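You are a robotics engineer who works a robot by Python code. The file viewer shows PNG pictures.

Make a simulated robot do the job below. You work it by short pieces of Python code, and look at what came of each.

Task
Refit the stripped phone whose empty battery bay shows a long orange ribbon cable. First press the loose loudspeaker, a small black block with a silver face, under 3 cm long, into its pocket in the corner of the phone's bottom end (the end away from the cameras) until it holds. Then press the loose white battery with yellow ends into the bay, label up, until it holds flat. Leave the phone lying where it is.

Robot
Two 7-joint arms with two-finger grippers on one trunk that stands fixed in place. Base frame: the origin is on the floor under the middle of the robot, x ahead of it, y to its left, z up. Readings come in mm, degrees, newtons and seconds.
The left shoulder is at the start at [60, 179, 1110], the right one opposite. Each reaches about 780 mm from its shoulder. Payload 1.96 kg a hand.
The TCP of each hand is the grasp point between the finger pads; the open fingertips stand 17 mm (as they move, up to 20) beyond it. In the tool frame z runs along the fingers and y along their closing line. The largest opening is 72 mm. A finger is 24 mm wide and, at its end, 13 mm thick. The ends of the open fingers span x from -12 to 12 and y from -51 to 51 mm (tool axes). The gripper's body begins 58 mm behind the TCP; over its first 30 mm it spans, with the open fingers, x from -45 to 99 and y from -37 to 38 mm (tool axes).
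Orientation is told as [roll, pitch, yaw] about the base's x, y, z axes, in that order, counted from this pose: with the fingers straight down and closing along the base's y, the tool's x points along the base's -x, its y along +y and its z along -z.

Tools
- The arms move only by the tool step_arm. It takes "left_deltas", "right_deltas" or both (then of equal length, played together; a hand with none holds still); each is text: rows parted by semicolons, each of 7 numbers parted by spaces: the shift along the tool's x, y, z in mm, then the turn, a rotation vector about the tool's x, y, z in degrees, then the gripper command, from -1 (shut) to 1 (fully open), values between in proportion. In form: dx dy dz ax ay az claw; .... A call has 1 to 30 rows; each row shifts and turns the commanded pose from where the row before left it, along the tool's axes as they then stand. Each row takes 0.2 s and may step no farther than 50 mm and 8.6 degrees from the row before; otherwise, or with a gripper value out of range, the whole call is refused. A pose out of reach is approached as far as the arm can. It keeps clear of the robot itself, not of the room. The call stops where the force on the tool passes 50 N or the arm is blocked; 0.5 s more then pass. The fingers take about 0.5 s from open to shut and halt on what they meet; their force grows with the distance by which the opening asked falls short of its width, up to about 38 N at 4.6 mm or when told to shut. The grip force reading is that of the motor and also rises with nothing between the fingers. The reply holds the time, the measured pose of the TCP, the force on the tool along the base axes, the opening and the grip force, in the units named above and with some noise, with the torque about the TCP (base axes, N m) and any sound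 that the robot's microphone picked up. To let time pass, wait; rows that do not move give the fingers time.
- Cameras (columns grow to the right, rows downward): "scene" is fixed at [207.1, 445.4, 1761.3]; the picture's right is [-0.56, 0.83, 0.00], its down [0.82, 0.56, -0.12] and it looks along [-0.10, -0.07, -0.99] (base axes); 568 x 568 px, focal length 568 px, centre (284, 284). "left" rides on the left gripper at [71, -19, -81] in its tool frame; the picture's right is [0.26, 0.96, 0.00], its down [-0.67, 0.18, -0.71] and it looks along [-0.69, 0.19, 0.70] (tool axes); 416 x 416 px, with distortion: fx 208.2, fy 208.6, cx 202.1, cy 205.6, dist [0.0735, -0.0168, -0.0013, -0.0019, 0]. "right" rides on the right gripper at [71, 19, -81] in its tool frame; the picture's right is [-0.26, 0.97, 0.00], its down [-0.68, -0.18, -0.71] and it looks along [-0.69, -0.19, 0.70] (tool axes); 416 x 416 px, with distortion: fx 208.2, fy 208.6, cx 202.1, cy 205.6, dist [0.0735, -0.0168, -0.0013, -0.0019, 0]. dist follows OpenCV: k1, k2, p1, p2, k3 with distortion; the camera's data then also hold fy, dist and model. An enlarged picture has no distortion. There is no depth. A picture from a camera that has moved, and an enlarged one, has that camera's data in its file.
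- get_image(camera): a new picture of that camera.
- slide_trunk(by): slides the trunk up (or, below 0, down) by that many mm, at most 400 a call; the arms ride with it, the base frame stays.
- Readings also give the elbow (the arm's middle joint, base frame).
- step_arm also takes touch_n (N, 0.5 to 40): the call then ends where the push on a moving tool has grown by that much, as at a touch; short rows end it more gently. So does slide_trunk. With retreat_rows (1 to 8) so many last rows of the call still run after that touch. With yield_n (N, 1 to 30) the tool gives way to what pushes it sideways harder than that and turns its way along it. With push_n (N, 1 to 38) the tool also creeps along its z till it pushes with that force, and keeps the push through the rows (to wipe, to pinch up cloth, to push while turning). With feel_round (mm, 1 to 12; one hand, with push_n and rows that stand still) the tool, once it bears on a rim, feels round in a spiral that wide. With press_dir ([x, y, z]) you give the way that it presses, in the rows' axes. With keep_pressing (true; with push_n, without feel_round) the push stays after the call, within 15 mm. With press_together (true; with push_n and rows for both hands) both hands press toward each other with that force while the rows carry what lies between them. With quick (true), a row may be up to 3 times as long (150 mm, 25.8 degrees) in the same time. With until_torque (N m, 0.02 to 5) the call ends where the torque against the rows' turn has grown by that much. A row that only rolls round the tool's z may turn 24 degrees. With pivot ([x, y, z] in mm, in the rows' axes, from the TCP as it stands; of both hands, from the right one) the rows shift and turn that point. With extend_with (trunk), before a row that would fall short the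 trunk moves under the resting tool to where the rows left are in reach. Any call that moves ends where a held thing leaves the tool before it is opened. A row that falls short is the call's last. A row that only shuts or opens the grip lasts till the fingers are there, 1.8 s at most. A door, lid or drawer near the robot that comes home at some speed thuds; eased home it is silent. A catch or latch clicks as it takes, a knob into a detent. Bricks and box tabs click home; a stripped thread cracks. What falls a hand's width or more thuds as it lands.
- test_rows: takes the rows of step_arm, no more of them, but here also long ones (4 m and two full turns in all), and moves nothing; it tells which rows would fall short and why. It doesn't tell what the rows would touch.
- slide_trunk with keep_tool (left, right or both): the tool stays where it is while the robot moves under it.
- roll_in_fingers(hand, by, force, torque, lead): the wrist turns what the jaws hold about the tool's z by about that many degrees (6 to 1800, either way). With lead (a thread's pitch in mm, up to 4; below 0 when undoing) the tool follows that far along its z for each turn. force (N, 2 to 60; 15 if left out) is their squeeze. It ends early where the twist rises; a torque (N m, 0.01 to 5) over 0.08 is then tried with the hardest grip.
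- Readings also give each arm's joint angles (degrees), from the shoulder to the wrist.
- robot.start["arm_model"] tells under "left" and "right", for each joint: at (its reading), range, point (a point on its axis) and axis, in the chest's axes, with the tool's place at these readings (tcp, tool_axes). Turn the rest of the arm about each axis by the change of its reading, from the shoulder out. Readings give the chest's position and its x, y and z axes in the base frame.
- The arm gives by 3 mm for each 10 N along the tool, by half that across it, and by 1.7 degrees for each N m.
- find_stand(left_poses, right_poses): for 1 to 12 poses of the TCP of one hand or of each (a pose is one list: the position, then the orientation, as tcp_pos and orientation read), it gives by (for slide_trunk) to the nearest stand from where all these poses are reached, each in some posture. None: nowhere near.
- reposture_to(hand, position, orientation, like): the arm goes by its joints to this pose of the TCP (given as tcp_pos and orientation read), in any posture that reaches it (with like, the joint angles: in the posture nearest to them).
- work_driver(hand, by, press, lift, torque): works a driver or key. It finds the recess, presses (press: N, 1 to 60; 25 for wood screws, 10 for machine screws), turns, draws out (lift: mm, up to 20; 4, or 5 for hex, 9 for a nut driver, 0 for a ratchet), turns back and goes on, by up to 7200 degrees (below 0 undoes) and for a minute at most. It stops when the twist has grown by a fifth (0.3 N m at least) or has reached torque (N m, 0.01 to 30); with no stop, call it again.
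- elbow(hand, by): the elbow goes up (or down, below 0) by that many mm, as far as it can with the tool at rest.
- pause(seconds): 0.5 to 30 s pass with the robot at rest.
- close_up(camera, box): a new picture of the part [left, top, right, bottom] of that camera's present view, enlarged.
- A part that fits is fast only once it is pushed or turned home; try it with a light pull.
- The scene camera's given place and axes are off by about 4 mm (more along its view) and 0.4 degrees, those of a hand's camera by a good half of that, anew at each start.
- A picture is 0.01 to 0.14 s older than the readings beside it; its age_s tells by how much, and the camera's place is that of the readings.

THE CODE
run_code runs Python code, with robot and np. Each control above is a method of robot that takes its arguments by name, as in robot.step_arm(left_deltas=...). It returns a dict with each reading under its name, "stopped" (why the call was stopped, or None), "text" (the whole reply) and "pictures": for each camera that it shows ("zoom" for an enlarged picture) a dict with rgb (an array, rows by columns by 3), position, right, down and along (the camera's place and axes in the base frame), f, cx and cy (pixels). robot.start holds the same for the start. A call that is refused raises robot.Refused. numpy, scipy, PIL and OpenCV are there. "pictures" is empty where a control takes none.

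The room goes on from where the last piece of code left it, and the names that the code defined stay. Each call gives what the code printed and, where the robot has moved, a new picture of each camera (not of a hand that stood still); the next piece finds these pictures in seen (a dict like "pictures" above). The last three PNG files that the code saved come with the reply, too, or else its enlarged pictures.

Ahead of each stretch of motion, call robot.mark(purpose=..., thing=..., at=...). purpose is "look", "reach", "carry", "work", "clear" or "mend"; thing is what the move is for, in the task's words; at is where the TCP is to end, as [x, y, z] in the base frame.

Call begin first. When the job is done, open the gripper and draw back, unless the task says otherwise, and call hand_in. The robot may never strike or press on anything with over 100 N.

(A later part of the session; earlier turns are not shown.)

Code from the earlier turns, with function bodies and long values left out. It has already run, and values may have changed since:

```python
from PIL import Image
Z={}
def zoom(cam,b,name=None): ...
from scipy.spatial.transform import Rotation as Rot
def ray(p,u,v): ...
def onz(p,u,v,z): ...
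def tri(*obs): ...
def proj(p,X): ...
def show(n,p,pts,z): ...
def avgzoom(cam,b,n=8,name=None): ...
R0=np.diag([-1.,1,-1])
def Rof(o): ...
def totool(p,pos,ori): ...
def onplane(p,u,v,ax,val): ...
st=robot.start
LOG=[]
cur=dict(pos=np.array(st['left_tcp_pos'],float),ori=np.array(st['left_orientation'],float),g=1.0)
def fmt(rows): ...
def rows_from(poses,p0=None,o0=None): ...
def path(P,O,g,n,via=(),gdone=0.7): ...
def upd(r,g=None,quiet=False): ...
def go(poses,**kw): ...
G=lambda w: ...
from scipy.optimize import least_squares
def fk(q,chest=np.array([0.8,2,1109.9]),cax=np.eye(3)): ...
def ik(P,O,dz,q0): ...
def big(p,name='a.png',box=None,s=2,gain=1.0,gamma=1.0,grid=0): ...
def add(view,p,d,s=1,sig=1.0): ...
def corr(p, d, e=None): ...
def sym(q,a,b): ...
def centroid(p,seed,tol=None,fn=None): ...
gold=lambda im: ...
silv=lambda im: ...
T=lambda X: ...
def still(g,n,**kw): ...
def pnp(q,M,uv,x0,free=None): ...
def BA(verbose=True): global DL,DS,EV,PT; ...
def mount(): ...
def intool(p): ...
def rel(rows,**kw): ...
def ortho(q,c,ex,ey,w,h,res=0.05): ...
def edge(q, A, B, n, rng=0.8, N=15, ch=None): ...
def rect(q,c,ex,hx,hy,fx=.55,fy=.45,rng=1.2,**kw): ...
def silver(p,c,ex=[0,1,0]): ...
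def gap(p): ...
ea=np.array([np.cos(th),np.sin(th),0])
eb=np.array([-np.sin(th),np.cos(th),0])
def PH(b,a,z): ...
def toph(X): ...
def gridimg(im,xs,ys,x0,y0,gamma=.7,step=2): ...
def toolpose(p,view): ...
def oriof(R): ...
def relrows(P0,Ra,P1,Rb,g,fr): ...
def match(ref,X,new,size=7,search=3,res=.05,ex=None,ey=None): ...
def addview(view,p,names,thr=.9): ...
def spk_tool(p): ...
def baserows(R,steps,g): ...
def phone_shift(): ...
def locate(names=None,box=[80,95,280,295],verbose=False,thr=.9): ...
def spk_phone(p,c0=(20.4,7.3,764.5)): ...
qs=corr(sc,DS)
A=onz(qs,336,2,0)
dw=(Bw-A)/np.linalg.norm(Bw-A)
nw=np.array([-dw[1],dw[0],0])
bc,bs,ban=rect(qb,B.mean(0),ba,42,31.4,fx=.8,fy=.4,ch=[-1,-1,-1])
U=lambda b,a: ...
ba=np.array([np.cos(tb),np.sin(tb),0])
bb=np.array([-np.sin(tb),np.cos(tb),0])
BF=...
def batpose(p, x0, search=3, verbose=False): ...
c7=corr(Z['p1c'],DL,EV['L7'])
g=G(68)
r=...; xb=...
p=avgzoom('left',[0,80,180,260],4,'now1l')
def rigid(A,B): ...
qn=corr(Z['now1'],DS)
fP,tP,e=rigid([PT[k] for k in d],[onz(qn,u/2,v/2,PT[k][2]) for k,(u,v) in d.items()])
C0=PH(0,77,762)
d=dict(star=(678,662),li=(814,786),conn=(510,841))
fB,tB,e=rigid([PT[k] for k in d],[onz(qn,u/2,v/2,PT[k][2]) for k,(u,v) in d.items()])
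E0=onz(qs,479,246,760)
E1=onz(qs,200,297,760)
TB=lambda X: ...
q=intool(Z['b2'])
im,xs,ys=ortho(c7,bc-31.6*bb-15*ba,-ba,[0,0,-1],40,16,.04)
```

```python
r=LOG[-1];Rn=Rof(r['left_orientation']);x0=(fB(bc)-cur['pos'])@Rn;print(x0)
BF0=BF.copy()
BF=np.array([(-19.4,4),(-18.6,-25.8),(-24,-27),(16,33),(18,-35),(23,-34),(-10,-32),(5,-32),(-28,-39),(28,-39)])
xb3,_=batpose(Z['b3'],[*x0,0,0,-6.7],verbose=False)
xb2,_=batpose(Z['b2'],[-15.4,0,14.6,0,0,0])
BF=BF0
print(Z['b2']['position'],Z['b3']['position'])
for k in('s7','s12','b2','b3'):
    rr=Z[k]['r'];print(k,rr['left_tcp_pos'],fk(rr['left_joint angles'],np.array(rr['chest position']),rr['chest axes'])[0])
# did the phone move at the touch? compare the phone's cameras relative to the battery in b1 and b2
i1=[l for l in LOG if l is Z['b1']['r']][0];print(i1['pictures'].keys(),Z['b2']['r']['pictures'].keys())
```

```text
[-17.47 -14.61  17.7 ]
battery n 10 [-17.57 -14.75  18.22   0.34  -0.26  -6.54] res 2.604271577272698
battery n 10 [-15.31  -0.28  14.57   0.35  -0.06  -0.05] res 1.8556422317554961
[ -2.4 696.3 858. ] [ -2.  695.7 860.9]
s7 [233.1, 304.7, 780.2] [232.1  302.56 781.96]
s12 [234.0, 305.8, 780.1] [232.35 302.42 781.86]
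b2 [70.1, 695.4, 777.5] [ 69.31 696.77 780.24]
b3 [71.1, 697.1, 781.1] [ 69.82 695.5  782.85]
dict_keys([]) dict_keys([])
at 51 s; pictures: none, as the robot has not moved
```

```python
qw=corr(Z['wall'],DS)
for uv in[(352,215),(363,72),(345,160),(345,180)]:print(uv,[(z,TB(onz(qw,*uv,z)).round()) for z in(900,960,1020,1080)])
rr=[l for l in LOG if abs(l['t']-42.6)<.05][0]
print([ (TB(p).round(),round(p[2])) for p in fk(rr['left_joint angles'],np.array(rr['chest position']),rr['chest axes'])[2]])
print('crate',tri((qs,381,218),(corr(Z['p1']|dict(f=208.2,fy=208.6,cx=202.1,cy=205.6,dist=st['pictures']['left']['dist']),DL),258,2)))
def UT(e,w,z=760.):
    X=E0+dw*e;X=X+nw*((A-X)@nw-w);X[2]=z;return X
def plan(c,yaw,s0,Rr,eend,ds=2.):
    c=np.array(c,float);out=[(c.copy(),yaw)];s=0
    while TB(c)[0]>eend:
        if s>s0: yaw=min(44.6,yaw+np.degrees(ds/Rr))
        c=c-ds*np.array([np.cos(np.radians(yaw)),np.sin(np.radians(yaw)),0]);s+=ds;out.append((c.copy(),yaw))
    return out
PC=np.array([fP(PH(b,a,760)) for b,a in[(36.5,-4),(36.5,158)]])
for s0,Rr in((0,141),(10,120),(16,105)):
    pl=plan(fB(bc),-8.3,s0,Rr,15.5);cl=[99,99]
    for c,y in pl:
        for i in(0,1):
            t=(PC[i]-c)@Rof([0,0,y]);cl[i]=min(cl[i],np.hypot(max(abs(t[0])-42.6,0),max(abs(t[1])-31.6,0)))
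    print(s0,Rr,TB(pl[-1][0]),len(pl)*2,cl)
gpe=UT(-14,85,772);print(gpe)
ps=[(c+Rof([0,0,y])@[-53,5,0]+[0,0,780-c[2]],[0,0,y],0) for c,y in pl[::12]]+[(gpe+[0,0,20],[0,0,44.6],0),(gpe,[0,0,44.6],0)]
print(robot.test_rows(left_deltas=fmt(rows_from(ps)))['text'])
qq,_=ik(gpe,[0,0,44.6],90,np.array(rr['left_joint angles']));print(qq,[(TB(p).round(),round(p[2]+90)) for p in fk(qq)[2]])
```

```text
(352, 215) [(900, array([11., 70.])), (960, array([19., 92.])), (1020, array([ 26., 115.])), (1080, array([ 33., 137.]))]
(363, 72) [(900, array([-84.,  40.])), (960, array([-70.,  64.])), (1020, array([-56.,  89.])), (1080, array([-42., 114.]))]
(345, 160) [(900, array([-26.,  66.])), (960, array([-17.,  89.])), (1020, array([ -7., 111.])), (1080, array([  3., 134.]))]
(345, 180) [(900, array([-13.,  69.])), (960, array([-4., 91.])), (1020, array([  5., 114.])), (1080, array([ 14., 136.]))]
[(array([-180.,  479.]), 1100), (array([-180.,  479.]), 1200), (array([-142.,  413.]), 1227), (array([-47., 249.]), 1258), (array([-13., 194.]), 1174), (array([ 26., 138.]), 972), (array([ 27., 138.]), 902)]
crate (array([-60.5 , 482.78, 911.93]), [26.48, 26.48])
0 141 [14.46 83.8 ] 196 [np.float64(11.964262632071808), np.float64(3.2899145071537745)]
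10 120 [13.79 84.15] 198 [np.float64(11.610119088292599), np.float64(3.2899145071536466)]
16 105 [14.28 85.31] 198 [np.float64(10.444343177284729), np.float64(3.2899145071536466)]
[-100.24  574.54  772.  ]
every row is in reach
[113.25  75.87   1.5   80.69  -3.87  23.55 -64.73] [(array([-179.,  479.]), 1101), (array([-179.,  479.]), 1201), (array([-150.,  406.]), 1220), (array([-79., 228.]), 1233), (array([-51., 162.]), 1155), (array([-14.,  85.]), 960), (array([-14.,  85.]), 890)]
at 51 s; pictures: scene
```

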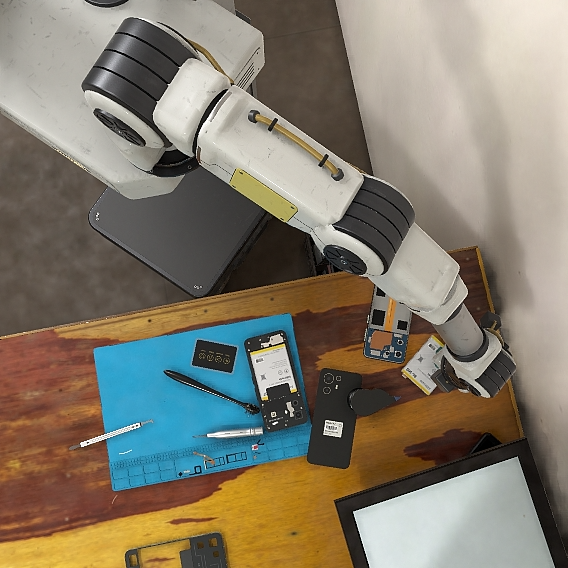

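```python
c=fB(bc);yb=-8.3
P=c+Rof([0,0,yb])@[-56.5,5.5,0];P[2]=779.8
robot.mark(purpose='mend',thing='battery',at=[float(x) for x in P])
P0=cur['pos'].copy();o0=cur['ori'].copy();o1=np.array([0,0,yb])
def mix(s,z): X=P0+(P-P0)*s;X[2]=z;return X,o0+(o1-o0)*s
pz=[(*mix(0,788),-1),(*mix(.05,795),-1),(*mix(.25,797),G(14)),(*mix(.55,797),G(14)),(*mix(.85,795),G(14)),(*mix(.98,791),G(14)),(*mix(1,786),G(14)),(*mix(1,783.5),G(14))]
r=go(pz)
def batnow(c,yb,search=4):
    global BF
    p=avgzoom('left',[95,20,335,260],3,'bl');R=Rof(cur['ori']);x0=(c-cur['pos'])@R
    return batpose(p,[*x0,0,0,cur['ori'][2]-yb],search=search)
xb,_=batnow(c,yb);big(Z['bl'],gamma=.8);print(P)
```

```text
t: 52.5
left_tcp_pos: [140.9, 675.2, 778.3]
left_orientation: [-0.1, -0.1, -8.3]
left_force: [0.2, 0.6, 0.7]
left_moment: [0.0, 0.02, -0.03]
left_width: 14.3
left_grip_force: 0.0
left_joint angles: [85.5, 86.3, 8.9, 53.5, -13.4, 41.0, -83.1]
left_elbow: [89.0, 449.0, 1185.9]
left joints allow a turn about the tool's z of: [100.0, -280.0]
chest position: [1.4, 3.5, 1199.6]
battery n 7 [56.7  -5.35 16.96  0.04 -0.08 -0.19] res 0.2823871254663004
[140.9  675.81 779.8 ]
at 53 s; pictures: scene, left, a.png
```

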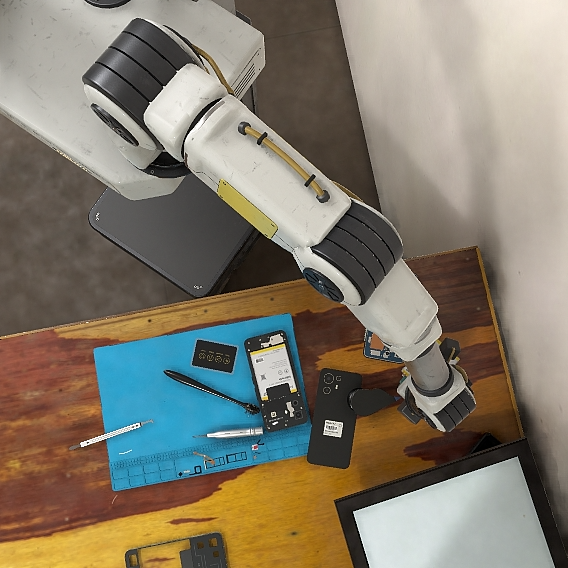

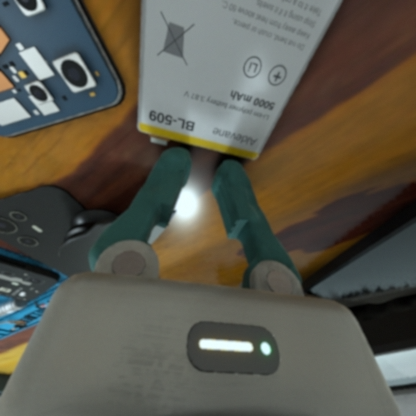

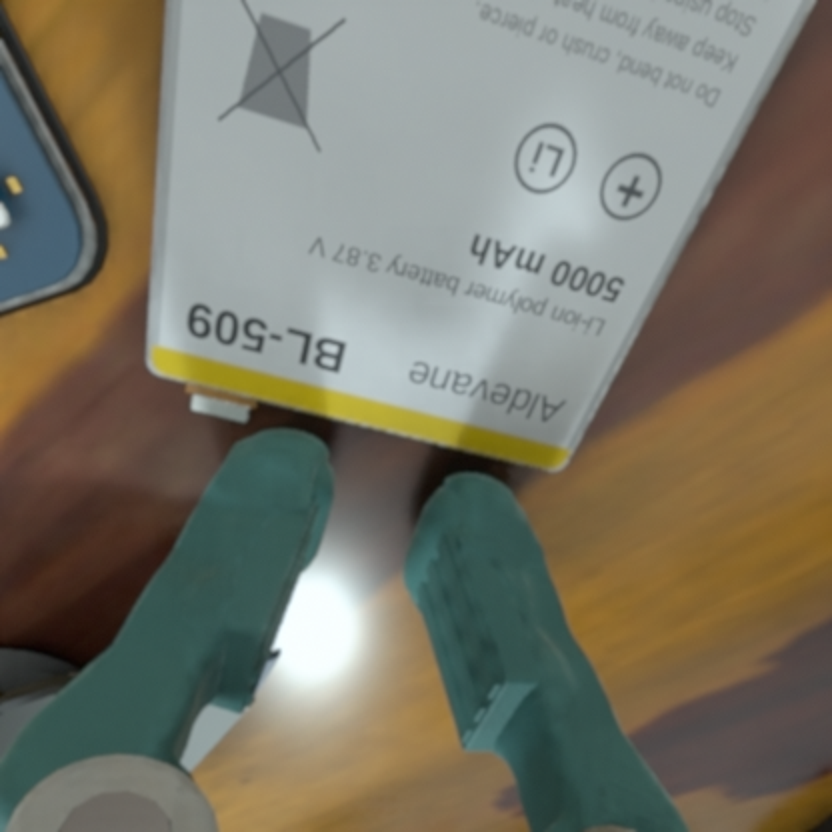

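```python
pl=plan(c,yb,10,120,15.5)
def tp(cc,y,a=-53.2):
    X=cc+Rof([0,0,y])@[a,5.5,0];X[2]=779;return X
idx=[0,2,5,9,13,17,21,25,29,33,37,41,45,49,53,57,61,65,69,72,74]
pz=[(tp(*pl[i]),[0,0,pl[i][1]],G(14)) for i in idx]
robot.mark(purpose='mend',thing='battery',at=[float(x) for x in tp(*pl[-1])])
rows=rows_from(pz,tp(c,yb,-56.6),[0,0,yb])
r=rel(rows)
print('planned',TB(pl[idx[-1]][0]),pl[idx[-1]][1],'tcp',TB(cur['pos']))
p=avgzoom('left',[95,0,335,240],3,'bl');big(p,gamma=.8)
xb,_=batpose(p,[53,-5.4,17,0,0,0],search=5)
Rn=Rof(cur['ori']);cb=cur['pos']+Rn@xb[:3];print(TB(cb),cur['ori'][2]-xb[5])
```

```text
t: 57.7
left_tcp_pos: [-12.5, 669.3, 779.4]
left_orientation: [-0.3, -0.1, 44.4]
left_force: [-0.8, 0.9, 0.8]
left_moment: [-0.01, -0.01, 0.04]
left_width: 14.3
left_grip_force: 0.1
left_joint angles: [99.3, 84.3, 1.2, 57.0, -1.6, 38.7, -53.5]
left_elbow: [18.3, 445.6, 1194.7]
left joints allow a turn about the tool's z of: [140.0, -250.0]
chest position: [-0.5, 3.4, 1199.3]
planned [61.79 84.27] 44.6 tcp [115.02  79.47]
battery n 1 [52.62 -9.3  18.32  0.47 -0.26 -0.63] res 4.2090579199793865e-07
[62.38 88.54] 45.026074671598145
at 58 s; pictures: scene, left, a.png
```

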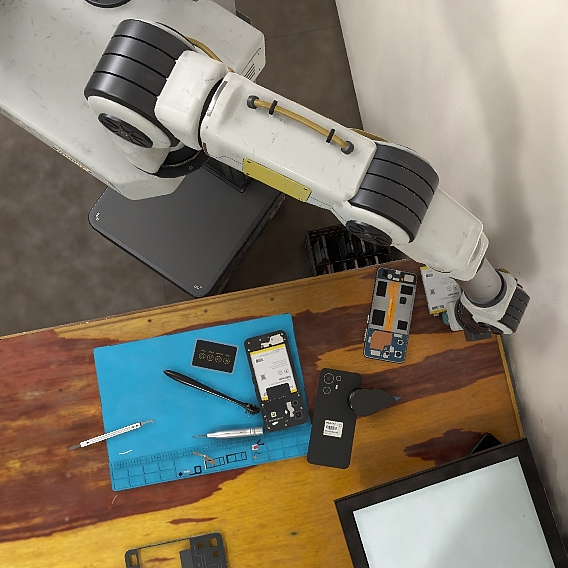

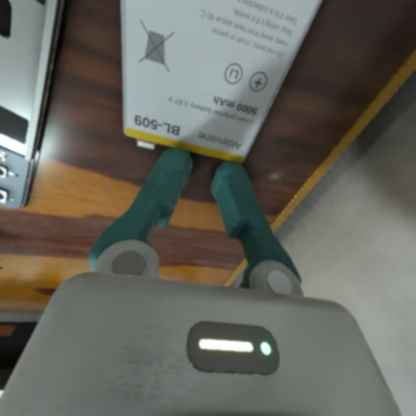

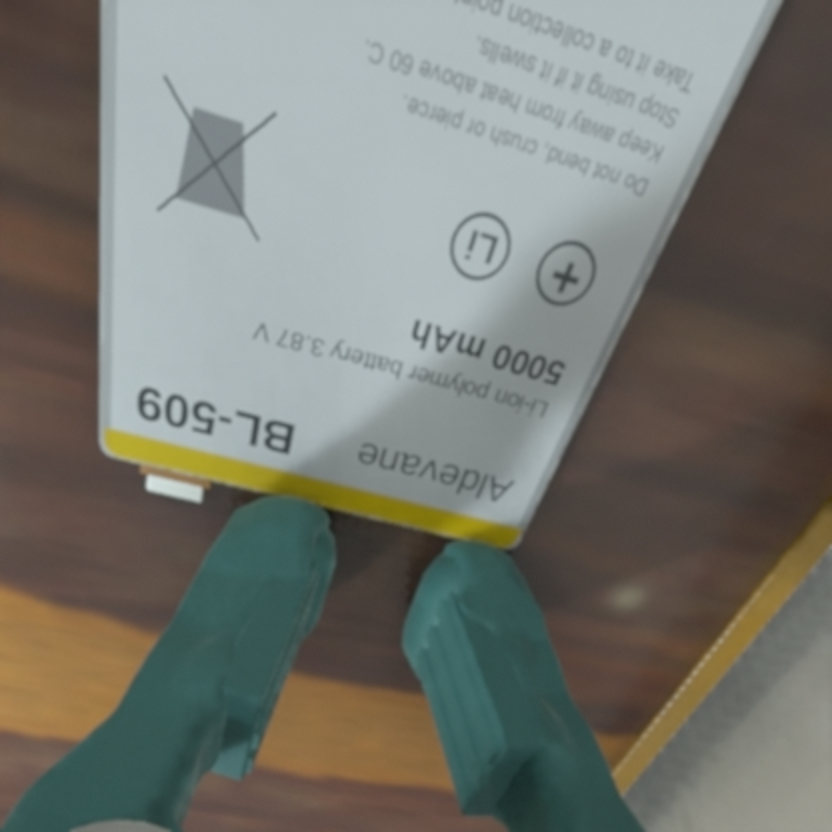

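```python
xb,_=batpose(Z['bl'],[53,-11,18,0,0,0],search=3)
Rn=Rof(cur['ori']);cb=cur['pos']+Rn@xb[:3];print(TB(cb),cur['ori'][2]-xb[5])
p=avgzoom('scene',[355,240,485,370],4,'now2');big(p,'a.png',s=2,gamma=.8)
p=avgzoom('scene',[385,235,465,315],6,'now2b')
im,xs,ys=ortho(corr(p,DS),UT(20,110,760),nw,dw,120,80,.125);Image.fromarray(gridimg(im,xs,ys,-110,20,.7,5)).save('b.png')
```

```text
battery n 8 [ 52.77 -11.72  16.74  -0.16   0.05  -0.39] res 0.18252044423306302
[62.21 90.96] 44.79236071312779
at 58 s; pictures: a.png, b.png
```

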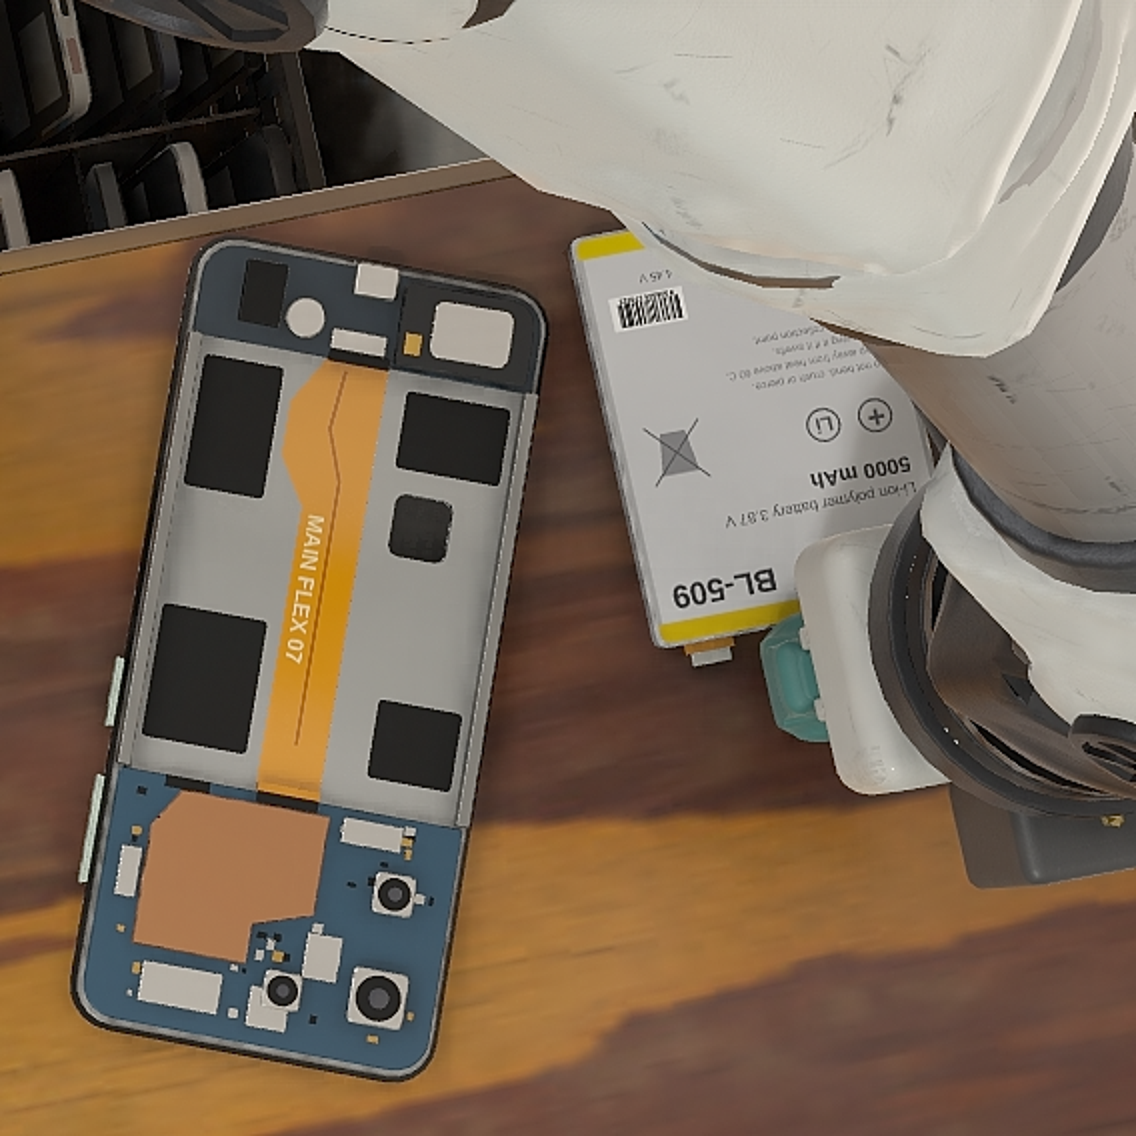

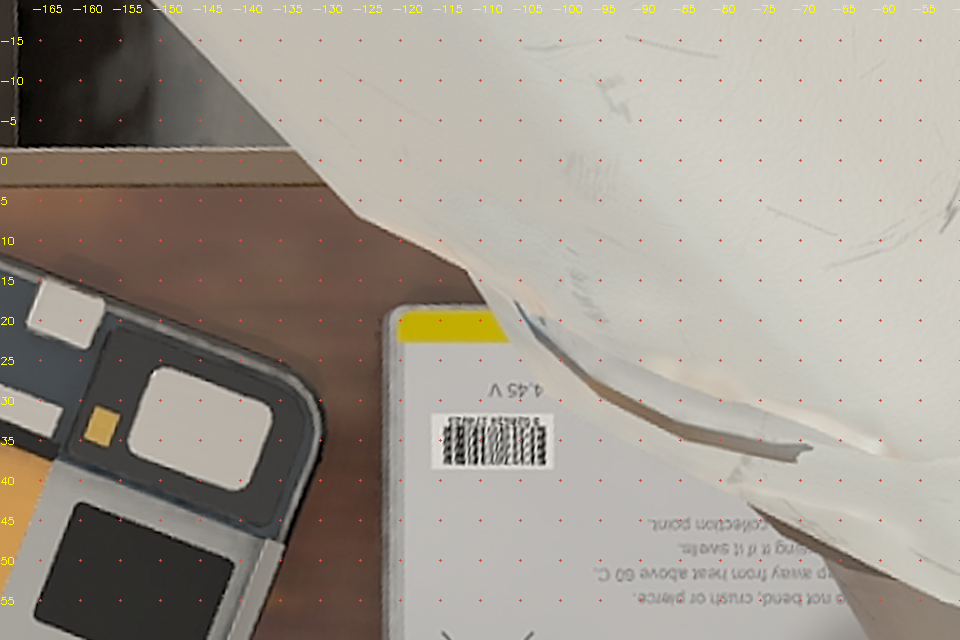

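```python
g=G(19)
r=rel([[1,0,-.2,0,0,0,g]]+[[d,0,0,0,0,0,g] for d in (3,6,7,7,7,7,5,3,1.5)])
p=avgzoom('left',[95,0,335,240],3,'bl');big(p,gamma=.8)
xb,_=batpose(p,[53,-11.7,17,0,0,0],search=4)
Rn=Rof(cur['ori']);cb=cur['pos']+Rn@xb[:3];yb=cur['ori'][2]-xb[5];print(TB(cb),yb)
p=avgzoom('scene',[385,235,465,315],4,'now3')
im,xs,ys=ortho(corr(p,DS),UT(20,110,760),nw,dw,120,100,.125);Image.fromarray(gridimg(im,xs,ys,-110,20,.7,5)).save('b.png')
```

```text
t: 60.0
left_tcp_pos: [-47.3, 636.3, 783.1]
left_orientation: [-0.2, -0.2, 44.4]
left_force: [2.4, 0.4, 7.0]
left_moment: [-0.02, 0.01, 0.01]
left_width: 19.0
left_grip_force: 0.1
left_joint angles: [104.2, 79.0, 1.4, 68.4, -2.0, 32.6, -57.9]
left_elbow: [-6.5, 442.8, 1217.1]
left joints allow a turn about the tool's z of: [140.0, -260.0]
chest position: [0.5, 2.0, 1200.3]
battery n 8 [ 48.42 -11.5   19.9   -0.07   0.12  -1.06] res 0.16235112876069024
[18.66 89.68] 45.46288988032532
at 60 s; pictures: scene, left, a.png, b.png
```

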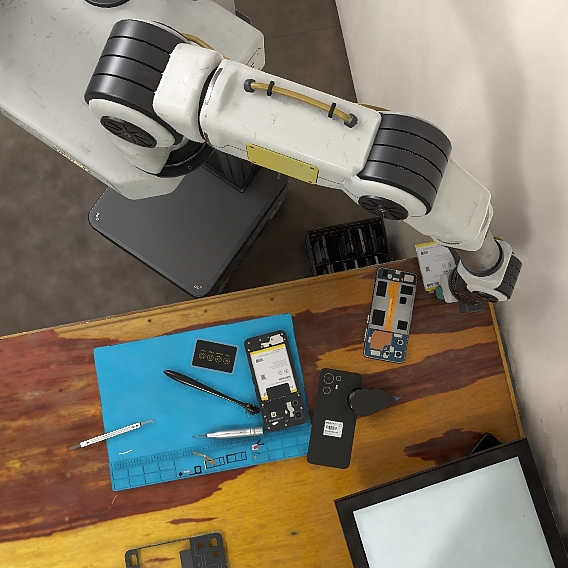

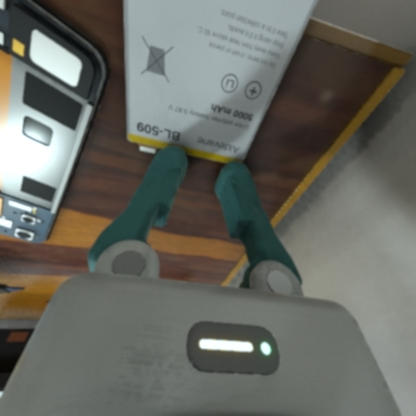

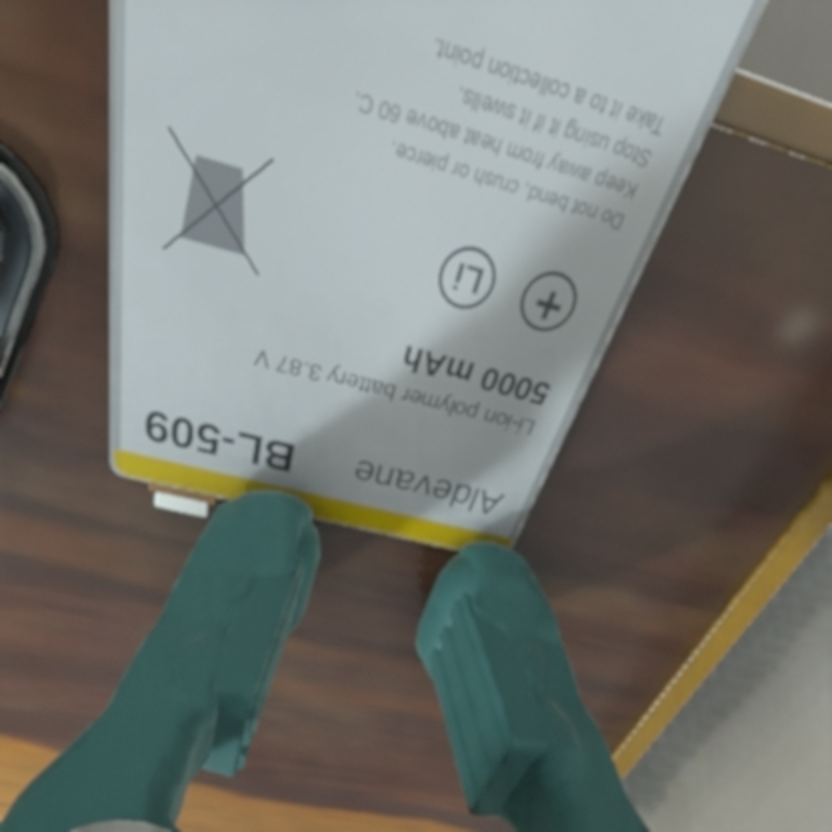

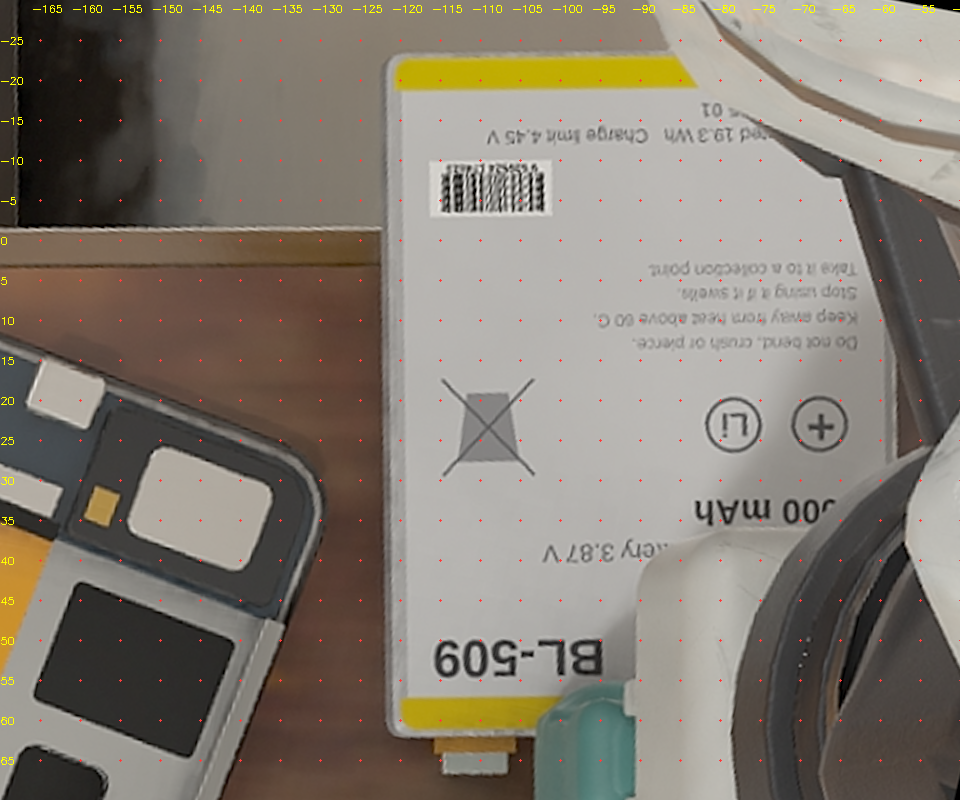

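```python
r=rel([[d,0,0,0,0,0,g] for d in (1.5,2,1.5)])
p=avgzoom('left',[95,0,335,240],3,'bl')
xb,_=batpose(p,[46,-11.5,20,0,0,-1],search=4.5)
Rn=Rof(cur['ori']);cb=cur['pos']+Rn@xb[:3];yb=cur['ori'][2]-xb[5];print(TB(cb),yb)
gpe=UT(-16,TB(cb)[1],772)
robot.mark(purpose='reach',thing='battery',at=[float(x) for x in gpe])
P0=cur['pos'].copy();P0[2]=779.7;o0=cur['ori'].copy();P=gpe;o1=np.array([0,0,yb])
pz=[(*mix(0,785),g),(*mix(0,791),g),(*mix(.08,795),1),(*mix(.3,797),1),(*mix(.6,797),1),(*mix(.85,795),1),(*mix(.97,792),1),(*mix(1,789),1)]
r=rel(rows_from(pz,P0,o0))
p=avgzoom('left',[90,90,310,310],3,'b4');p['r']=r;big(p,gamma=.8)
xb,_=batpose(p,[*((cb-cur['pos'])@Rof(cur['ori'])),0,0,0],search=4)
```

```text
t: 60.8
left_tcp_pos: [-49.9, 634.0, 784.1]
left_orientation: [-0.2, -0.1, 44.4]
left_force: [1.3, 1.6, 6.7]
left_moment: [-0.04, -0.01, -0.02]
left_width: 19.0
left_grip_force: 0.1
left_joint angles: [104.7, 78.6, 1.4, 69.3, -2.0, 32.1, -58.2]
left_elbow: [-8.9, 441.0, 1218.0]
left joints allow a turn about the tool's z of: [140.0, -260.0]
chest position: [0.6, 2.3, 1200.3]
battery n 8 [ 48.44 -11.52  19.82   0.16   0.14  -1.03] res 0.18051140796723078
[15.13 89.51] 45.433007914913546
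t: 62.9
left_tcp_pos: [-98.3, 567.5, 790.2]
left_orientation: [-0.2, -0.1, 45.5]
left_force: [0.5, -0.1, 0.5]
left_moment: [0.04, 0.04, 0.0]
left_width: 71.9
left_grip_force: 0.2
left_joint angles: [113.7, 71.0, 1.5, 86.4, -3.2, 22.7, -64.8]
left_elbow: [-46.9, 422.3, 1254.8]
left joints allow a turn about the tool's z of: [130.0, -280.0]
chest position: [-1.2, 2.2, 1198.9]
battery n 10 [-32.47   0.34  26.51  -0.13   0.21  -0.01] res 0.15207362852186182
at 63 s; pictures: scene, left, a.png
```

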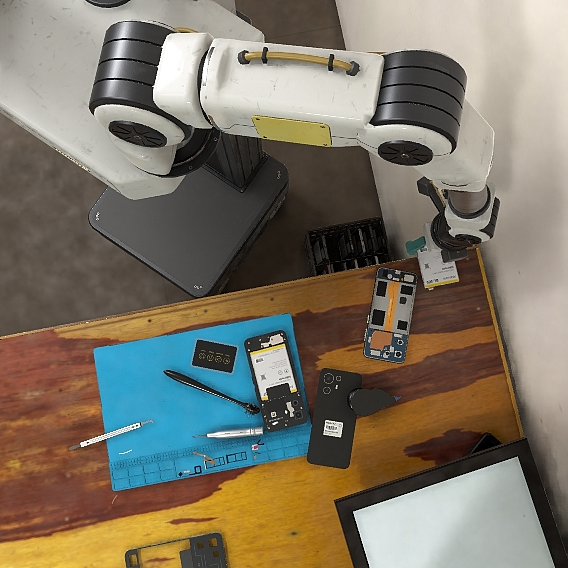

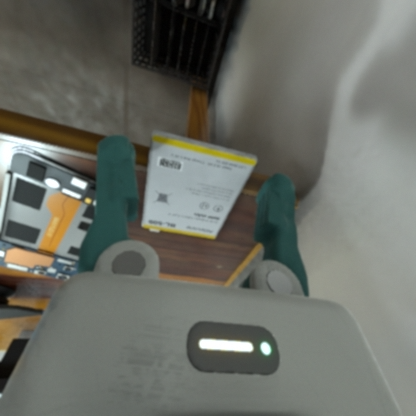

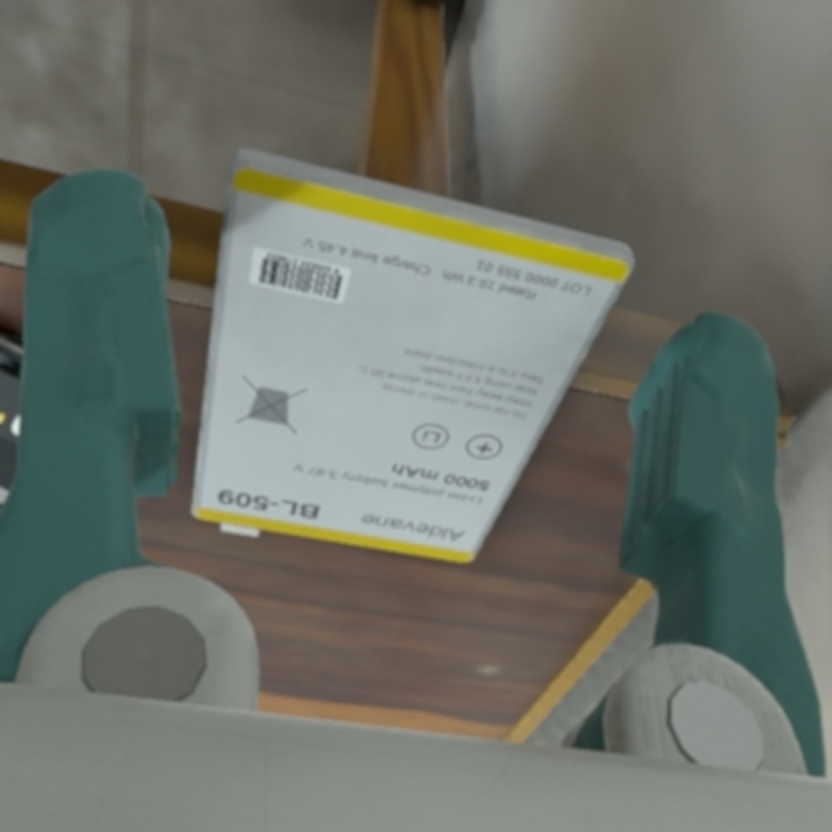

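```python
q=intool(Z['b4']);ed=[onplane(q,u/2,v/2,2,xb[2]+4.2) for u,v in[(190,284),(610,377)]];print(ed)
xe=max(e[0] for e in ed);dx=float(np.clip(xe+14.3,-2.5,2));dy=xb[1]+.1;print(dx,dy)
r=rel([[dx/2,dy/2,4,0,0,0,1],[dx/2,dy/2,4.5,0,0,0,1],[0,0,3,0,0,0,G(68)],[0,0,2.5,0,0,0,G(68)],[0,0,2,0,0,0,G(68)],[0,0,1.1,0,0,0,G(68)]],touch_n=2.5)
p=avgzoom('left',[90,90,310,310],3,'b5');p['r']=r;big(p,gamma=.8)
xb,_=batpose(p,[xb[0]-dx,0,cur['pos'][2]-763.4,0,0,0],search=4)
```

```text
[array([-16.37, -35.59,  30.71]), array([-16.81,  40.62,  30.71])]
-2.0706142501819578 0.435948880775777
t: 64.6
left_tcp_pos: [-97.9, 570.2, 772.6]
left_orientation: [0.2, -0.1, 45.5]
left_force: [0.1, 0.0, 0.6]
left_moment: [0.03, -0.01, -0.02]
left_width: 67.9
left_grip_force: 0.1
left_joint angles: [113.1, 74.6, 1.3, 83.3, -3.1, 21.8, -64.4]
left_elbow: [-48.6, 429.8, 1239.1]
left joints allow a turn about the tool's z of: [140.0, -280.0]
chest position: [-1.2, 2.1, 1198.9]
battery n 10 [-30.79  -0.15   9.15   0.3    0.19  -0.03] res 0.17311624783263824
at 65 s; pictures: scene, left, a.png
```

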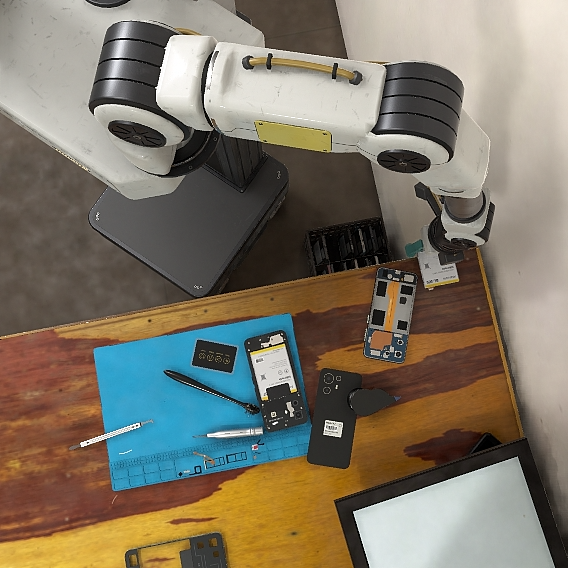

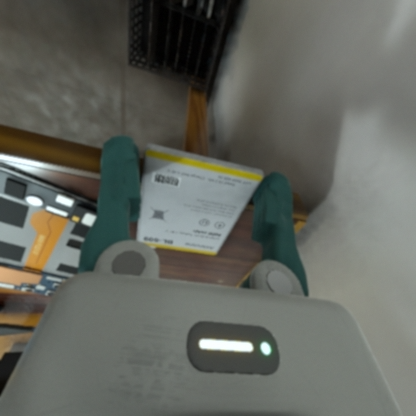

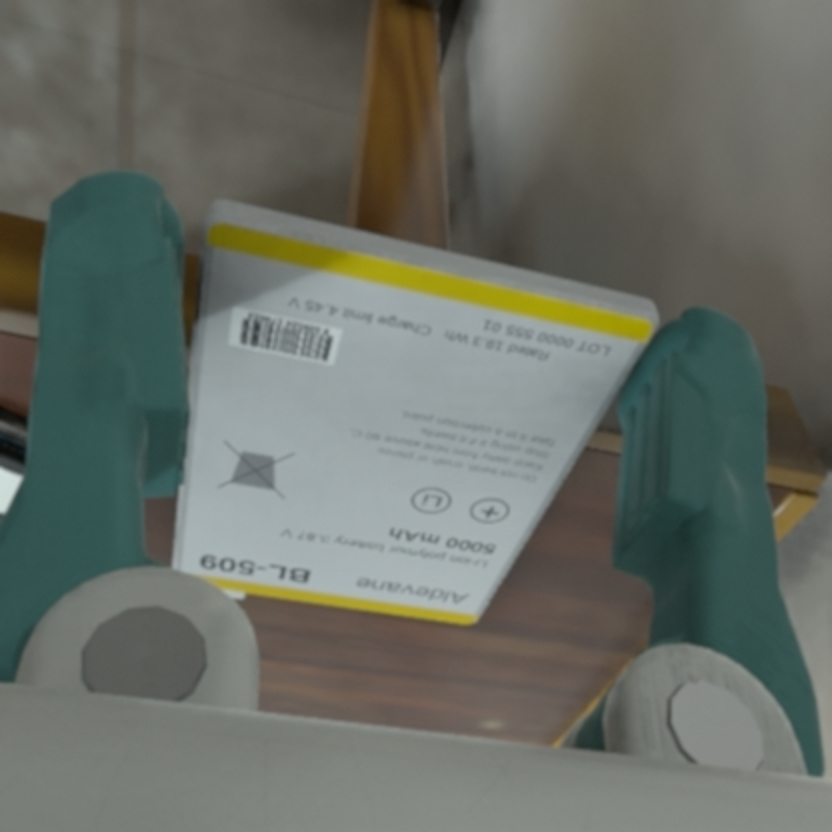

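```python
r=still(-1,4)
p=avgzoom('left',[90,90,310,310],3,'b6');p['r']=r;big(p,gamma=.8)
xb,_=batpose(p,xb,search=4)
```

```text
t: 66.4
left_tcp_pos: [-98.8, 569.5, 772.2]
left_orientation: [0.2, 0.0, 45.5]
left_force: [-0.2, 1.2, 0.6]
left_mean force: [0.03, 0.01, 0.08]
left_moment: [0.01, 0.02, -0.01]
left_width: 63.1
left_grip_force: 38.0
left_joint angles: [113.0, 74.5, 1.2, 83.5, -3.2, 21.8, -64.3]
left_elbow: [-48.6, 429.8, 1239.1]
left joints allow a turn about the tool's z of: [140.0, -280.0]
chest position: [-1.2, 2.1, 1198.9]
battery n 10 [-30.1   -0.03   8.65   0.24  -0.05  -0.23] res 0.17100225251635948
at 66 s; pictures: scene, left, a.png
```

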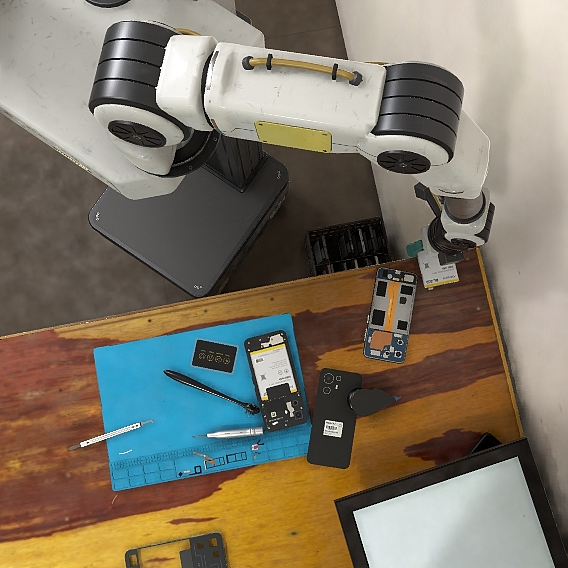

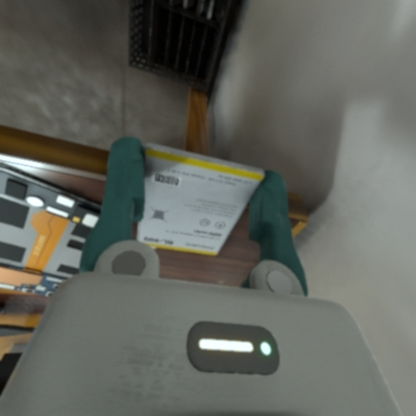

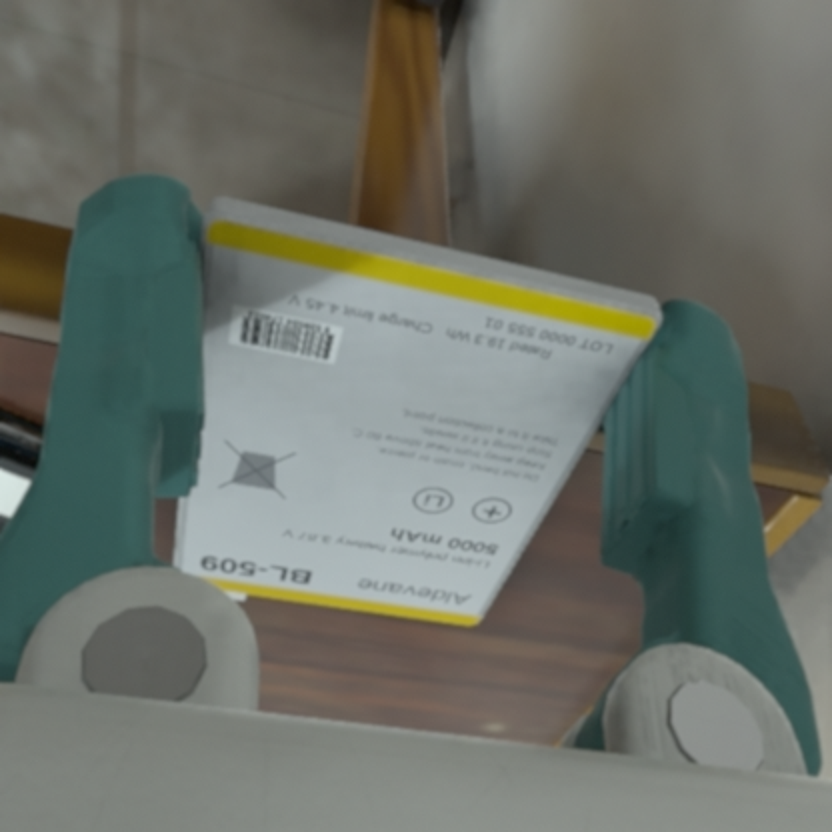

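```python
yp=32.7+tP;bay=fP(PH(0,61.5,762));Rb=Rof([0,0,yp-.23]);Pg=bay-Rb@[xb[0],xb[1],0];Pg[2]=798
robot.mark(purpose='carry',thing='battery',at=[float(Pg[0]),float(Pg[1]),785])
r=rel([[0,0,-d,0,0,0,-1] for d in (2,5,6,4)])
p=avgzoom('left',[90,90,310,310],3,'b7');xb2,_=batpose(p,xb,search=4)
if not r['stopped'] and np.abs(xb2-xb).max()<1.2:
    r=go(path(Pg,[0,0,yp-.23],-1,9,via=[cur['pos']+[25,12,16]]))
    p=avgzoom('left',[70,50,320,300],4,'b8');xb,Rbt=batpose(p,xb,search=4)
big(p,gamma=.8)
```

```text
t: 67.6
left_tcp_pos: [-97.7, 569.2, 789.4]
left_orientation: [0.1, 0.0, 45.5]
left_force: [0.3, 0.6, -0.3]
left_moment: [-0.03, 0.0, 0.0]
left_width: 63.1
left_grip_force: 37.4
left_joint angles: [113.1, 71.3, 1.2, 86.0, -3.1, 22.6, -64.3]
left_elbow: [-44.1, 423.9, 1255.4]
left joints allow a turn about the tool's z of: [130.0, -280.0]
chest position: [-1.2, 2.2, 1198.9]
battery n 10 [-30.02  -0.06   8.57   0.27   0.01  -0.18] res 0.20944109105334974
t: 69.7
left_tcp_pos: [7.3, 555.4, 797.7]
left_orientation: [-0.2, 0.3, 23.7]
left_force: [0.3, -1.3, -1.2]
left_moment: [0.0, 0.0, 0.03]
left_width: 63.1
left_grip_force: 38.0
left_joint angles: [100.2, 65.9, 2.6, 98.1, -9.0, 16.3, -66.8]
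left_elbow: [12.6, 432.2, 1279.5]
left joints allow a turn about the tool's z of: [150.0, -300.0]
chest position: [0.0, 2.2, 1199.9]
battery n 10 [-30.03  -0.04   8.68   0.29   0.03  -0.22] res 0.2208583339341601
at 70 s; pictures: scene, left, a.png
```

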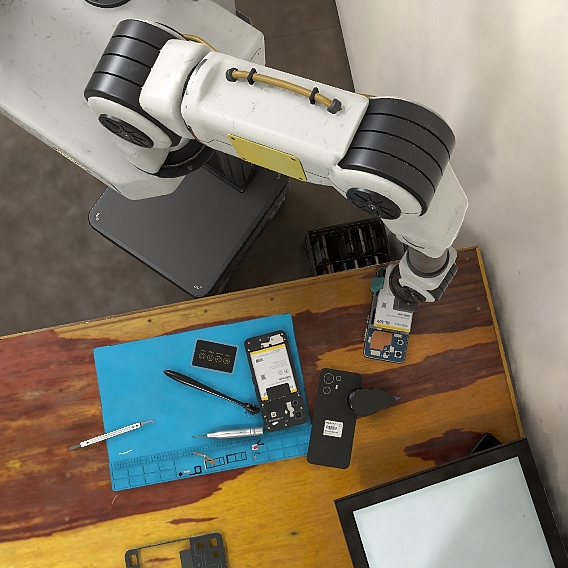

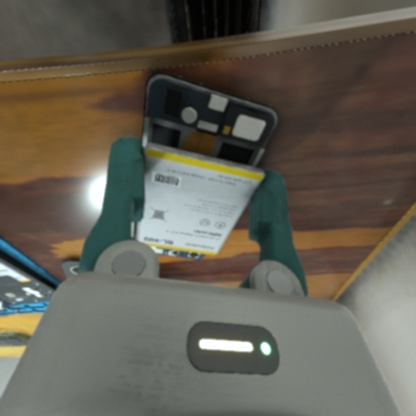

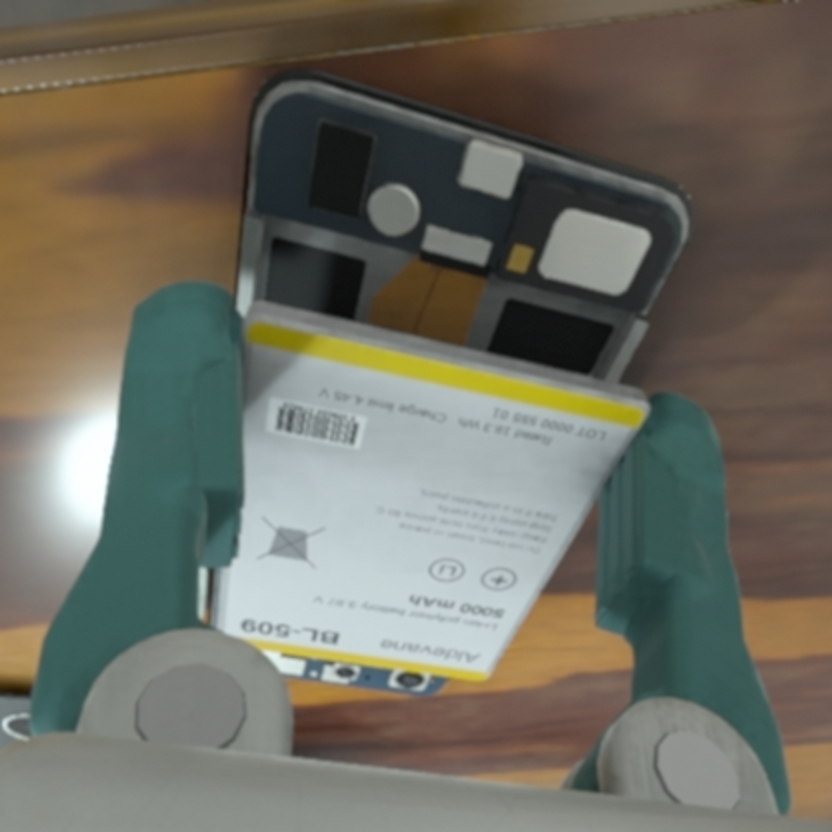

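```python
def cam_in_phone(p,f,t):
    # express a camera in the phone's first pose, given the phone's motion f (turn t)
    Rz=Rot.from_euler('z',-t,degrees=True).as_matrix();o=f(np.zeros(3));q=dict(p)
    q['position']=Rz@(np.array(p['position'])-o)
    for k in('right','down','along'):q[k]=Rz@np.array(p[k])
    return q
def phone_fit(p,f,t,names,search=3):
    for it in range(2):
        q=cam_in_phone(corr(p,DS),f,t);A_=[];B_=[]
        for n in names:
            uv,s_,dd=match(corr(Z['ph'],DS),PT[n],q,9,search if it==0 else 1)
            if s_>.88:A_.append(PT[n]);B_.append(onz(corr(p,DS),*uv,PT[n][2]))
        f,t,e=rigid(A_,B_)
    print('phone n',len(A_),'turn %.2f res %.2f'%(t,e),'centre shift',toph(f(C0))-toph(C0));return f,t
ALLP=['padA','padB','padC','pad1','pad2','pad3','pad4','midcam','bigcam','smallcam','motor','usb']
fP,tP=phone_fit(Z['now2'],fP,tP,ALLP)
qs2=cam_in_phone(corr(Z['now3'],DS),fP,tP);q9=corr(Z['p9'],DL,EV['p9'])
c1=rect(qs2,PH(20.3,7,765.5),eb,8,5.75,ch=[-1,-1,-1])[0];c2=rect(q9,PH(20.3,7,765.5),eb,8,5.75,ch=[-1,-1,-1])[0]
X,e=tri((qs2,*proj(qs2,c1)),(q9,*proj(q9,c2)));print('seated speaker face',toph(X),e)
FEAT=[(q9,PT['motor'],9),(q9,PT['usb'],9),(q9,X,18),(q9,PH(10.1,20.7,761.4),4),(q9,PH(31.3,20.7,761.4),3.5),
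      (corr(Z['p1w'],DL,EV['L7']),PT['padA'],3.5),(corr(Z['p1w'],DL,EV['L7']),PT['padB'],4),(c7,PT['bigcam'],9),(c7,PT['midcam'],9)]
def locate2(p,thr=.88):
    q0=cam_in_phone(corr(p,DL),fP,tP);e=np.zeros(6);z6=np.zeros(6)
    for it in range(2):
        q=corr(q0,z6,e);X=[];U=[];sc_=[]
        for ref,P,sz in FEAT:
            uv,s_,dd=match(ref,P,q,sz,search=3 if it==0 else 1);sc_.append(round(s_,2))
            if s_>thr:X.append(P);U.append(uv)
        X=np.array(X);U=np.array(U)
        s=least_squares(lambda e:np.r_[(proj(corr(q0,z6,e),X)-U).ravel()/.3,e/[5,5,1,.18,.18,.5]],z6,loss='soft_l1');e=s.x
    print('n',len(X),sc_,'e',e,'res',np.abs(s.fun[:-6]).max()*.3)
    q=corr(q0,z6,e);t=intool(p)
    R=Rot.from_matrix(np.array([q['right'],q['down'],q['along']]).T@np.array([t['right'],t['down'],t['along']])).as_matrix()
    return q['position']-R@t['position'],R,q
Pc,Rc,qc=locate2(Z['b8']);print('battery top centre',toph(Pc+Rc@xb[:3]),oriof(Rc@Rbt@R0))
p=avgzoom('scene',[350,270,445,365],4,'now4');q4=cam_in_phone(corr(p,DS),fP,tP)
zt=(Pc+Rc@xb[:3])[2]
im,xs,ys=ortho(q4,PH(0,95,zt),eb,ea,84,44,.08);Image.fromarray(gridimg(im,xs,ys,0,95,.8,4)).save('a.png')
im,xs,ys=ortho(qc,PH(0,15,762.1),eb,ea,84,44,.08);Image.fromarray(gridimg(im,xs,ys,0,15,.7,4)).save('b.png')
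```

```text
phone n 12 turn -8.98 res 0.12 centre shift [-15.46   3.33   0.  ]
seated speaker face [ 20.63   7.52 765.07] [0.07, 0.07]
n 6 [0.91, 0.86, 0.95, 0.99, 0.97, 0.9, 0.99, 0.85, 0.06] e [ 0.16 -0.85  0.42  0.01  0.09  0.18] res 1.188087706881305
battery top centre [  0.41  61.19 789.12] [-0.47  0.39 33.12]
at 70 s; pictures: a.png, b.png
```

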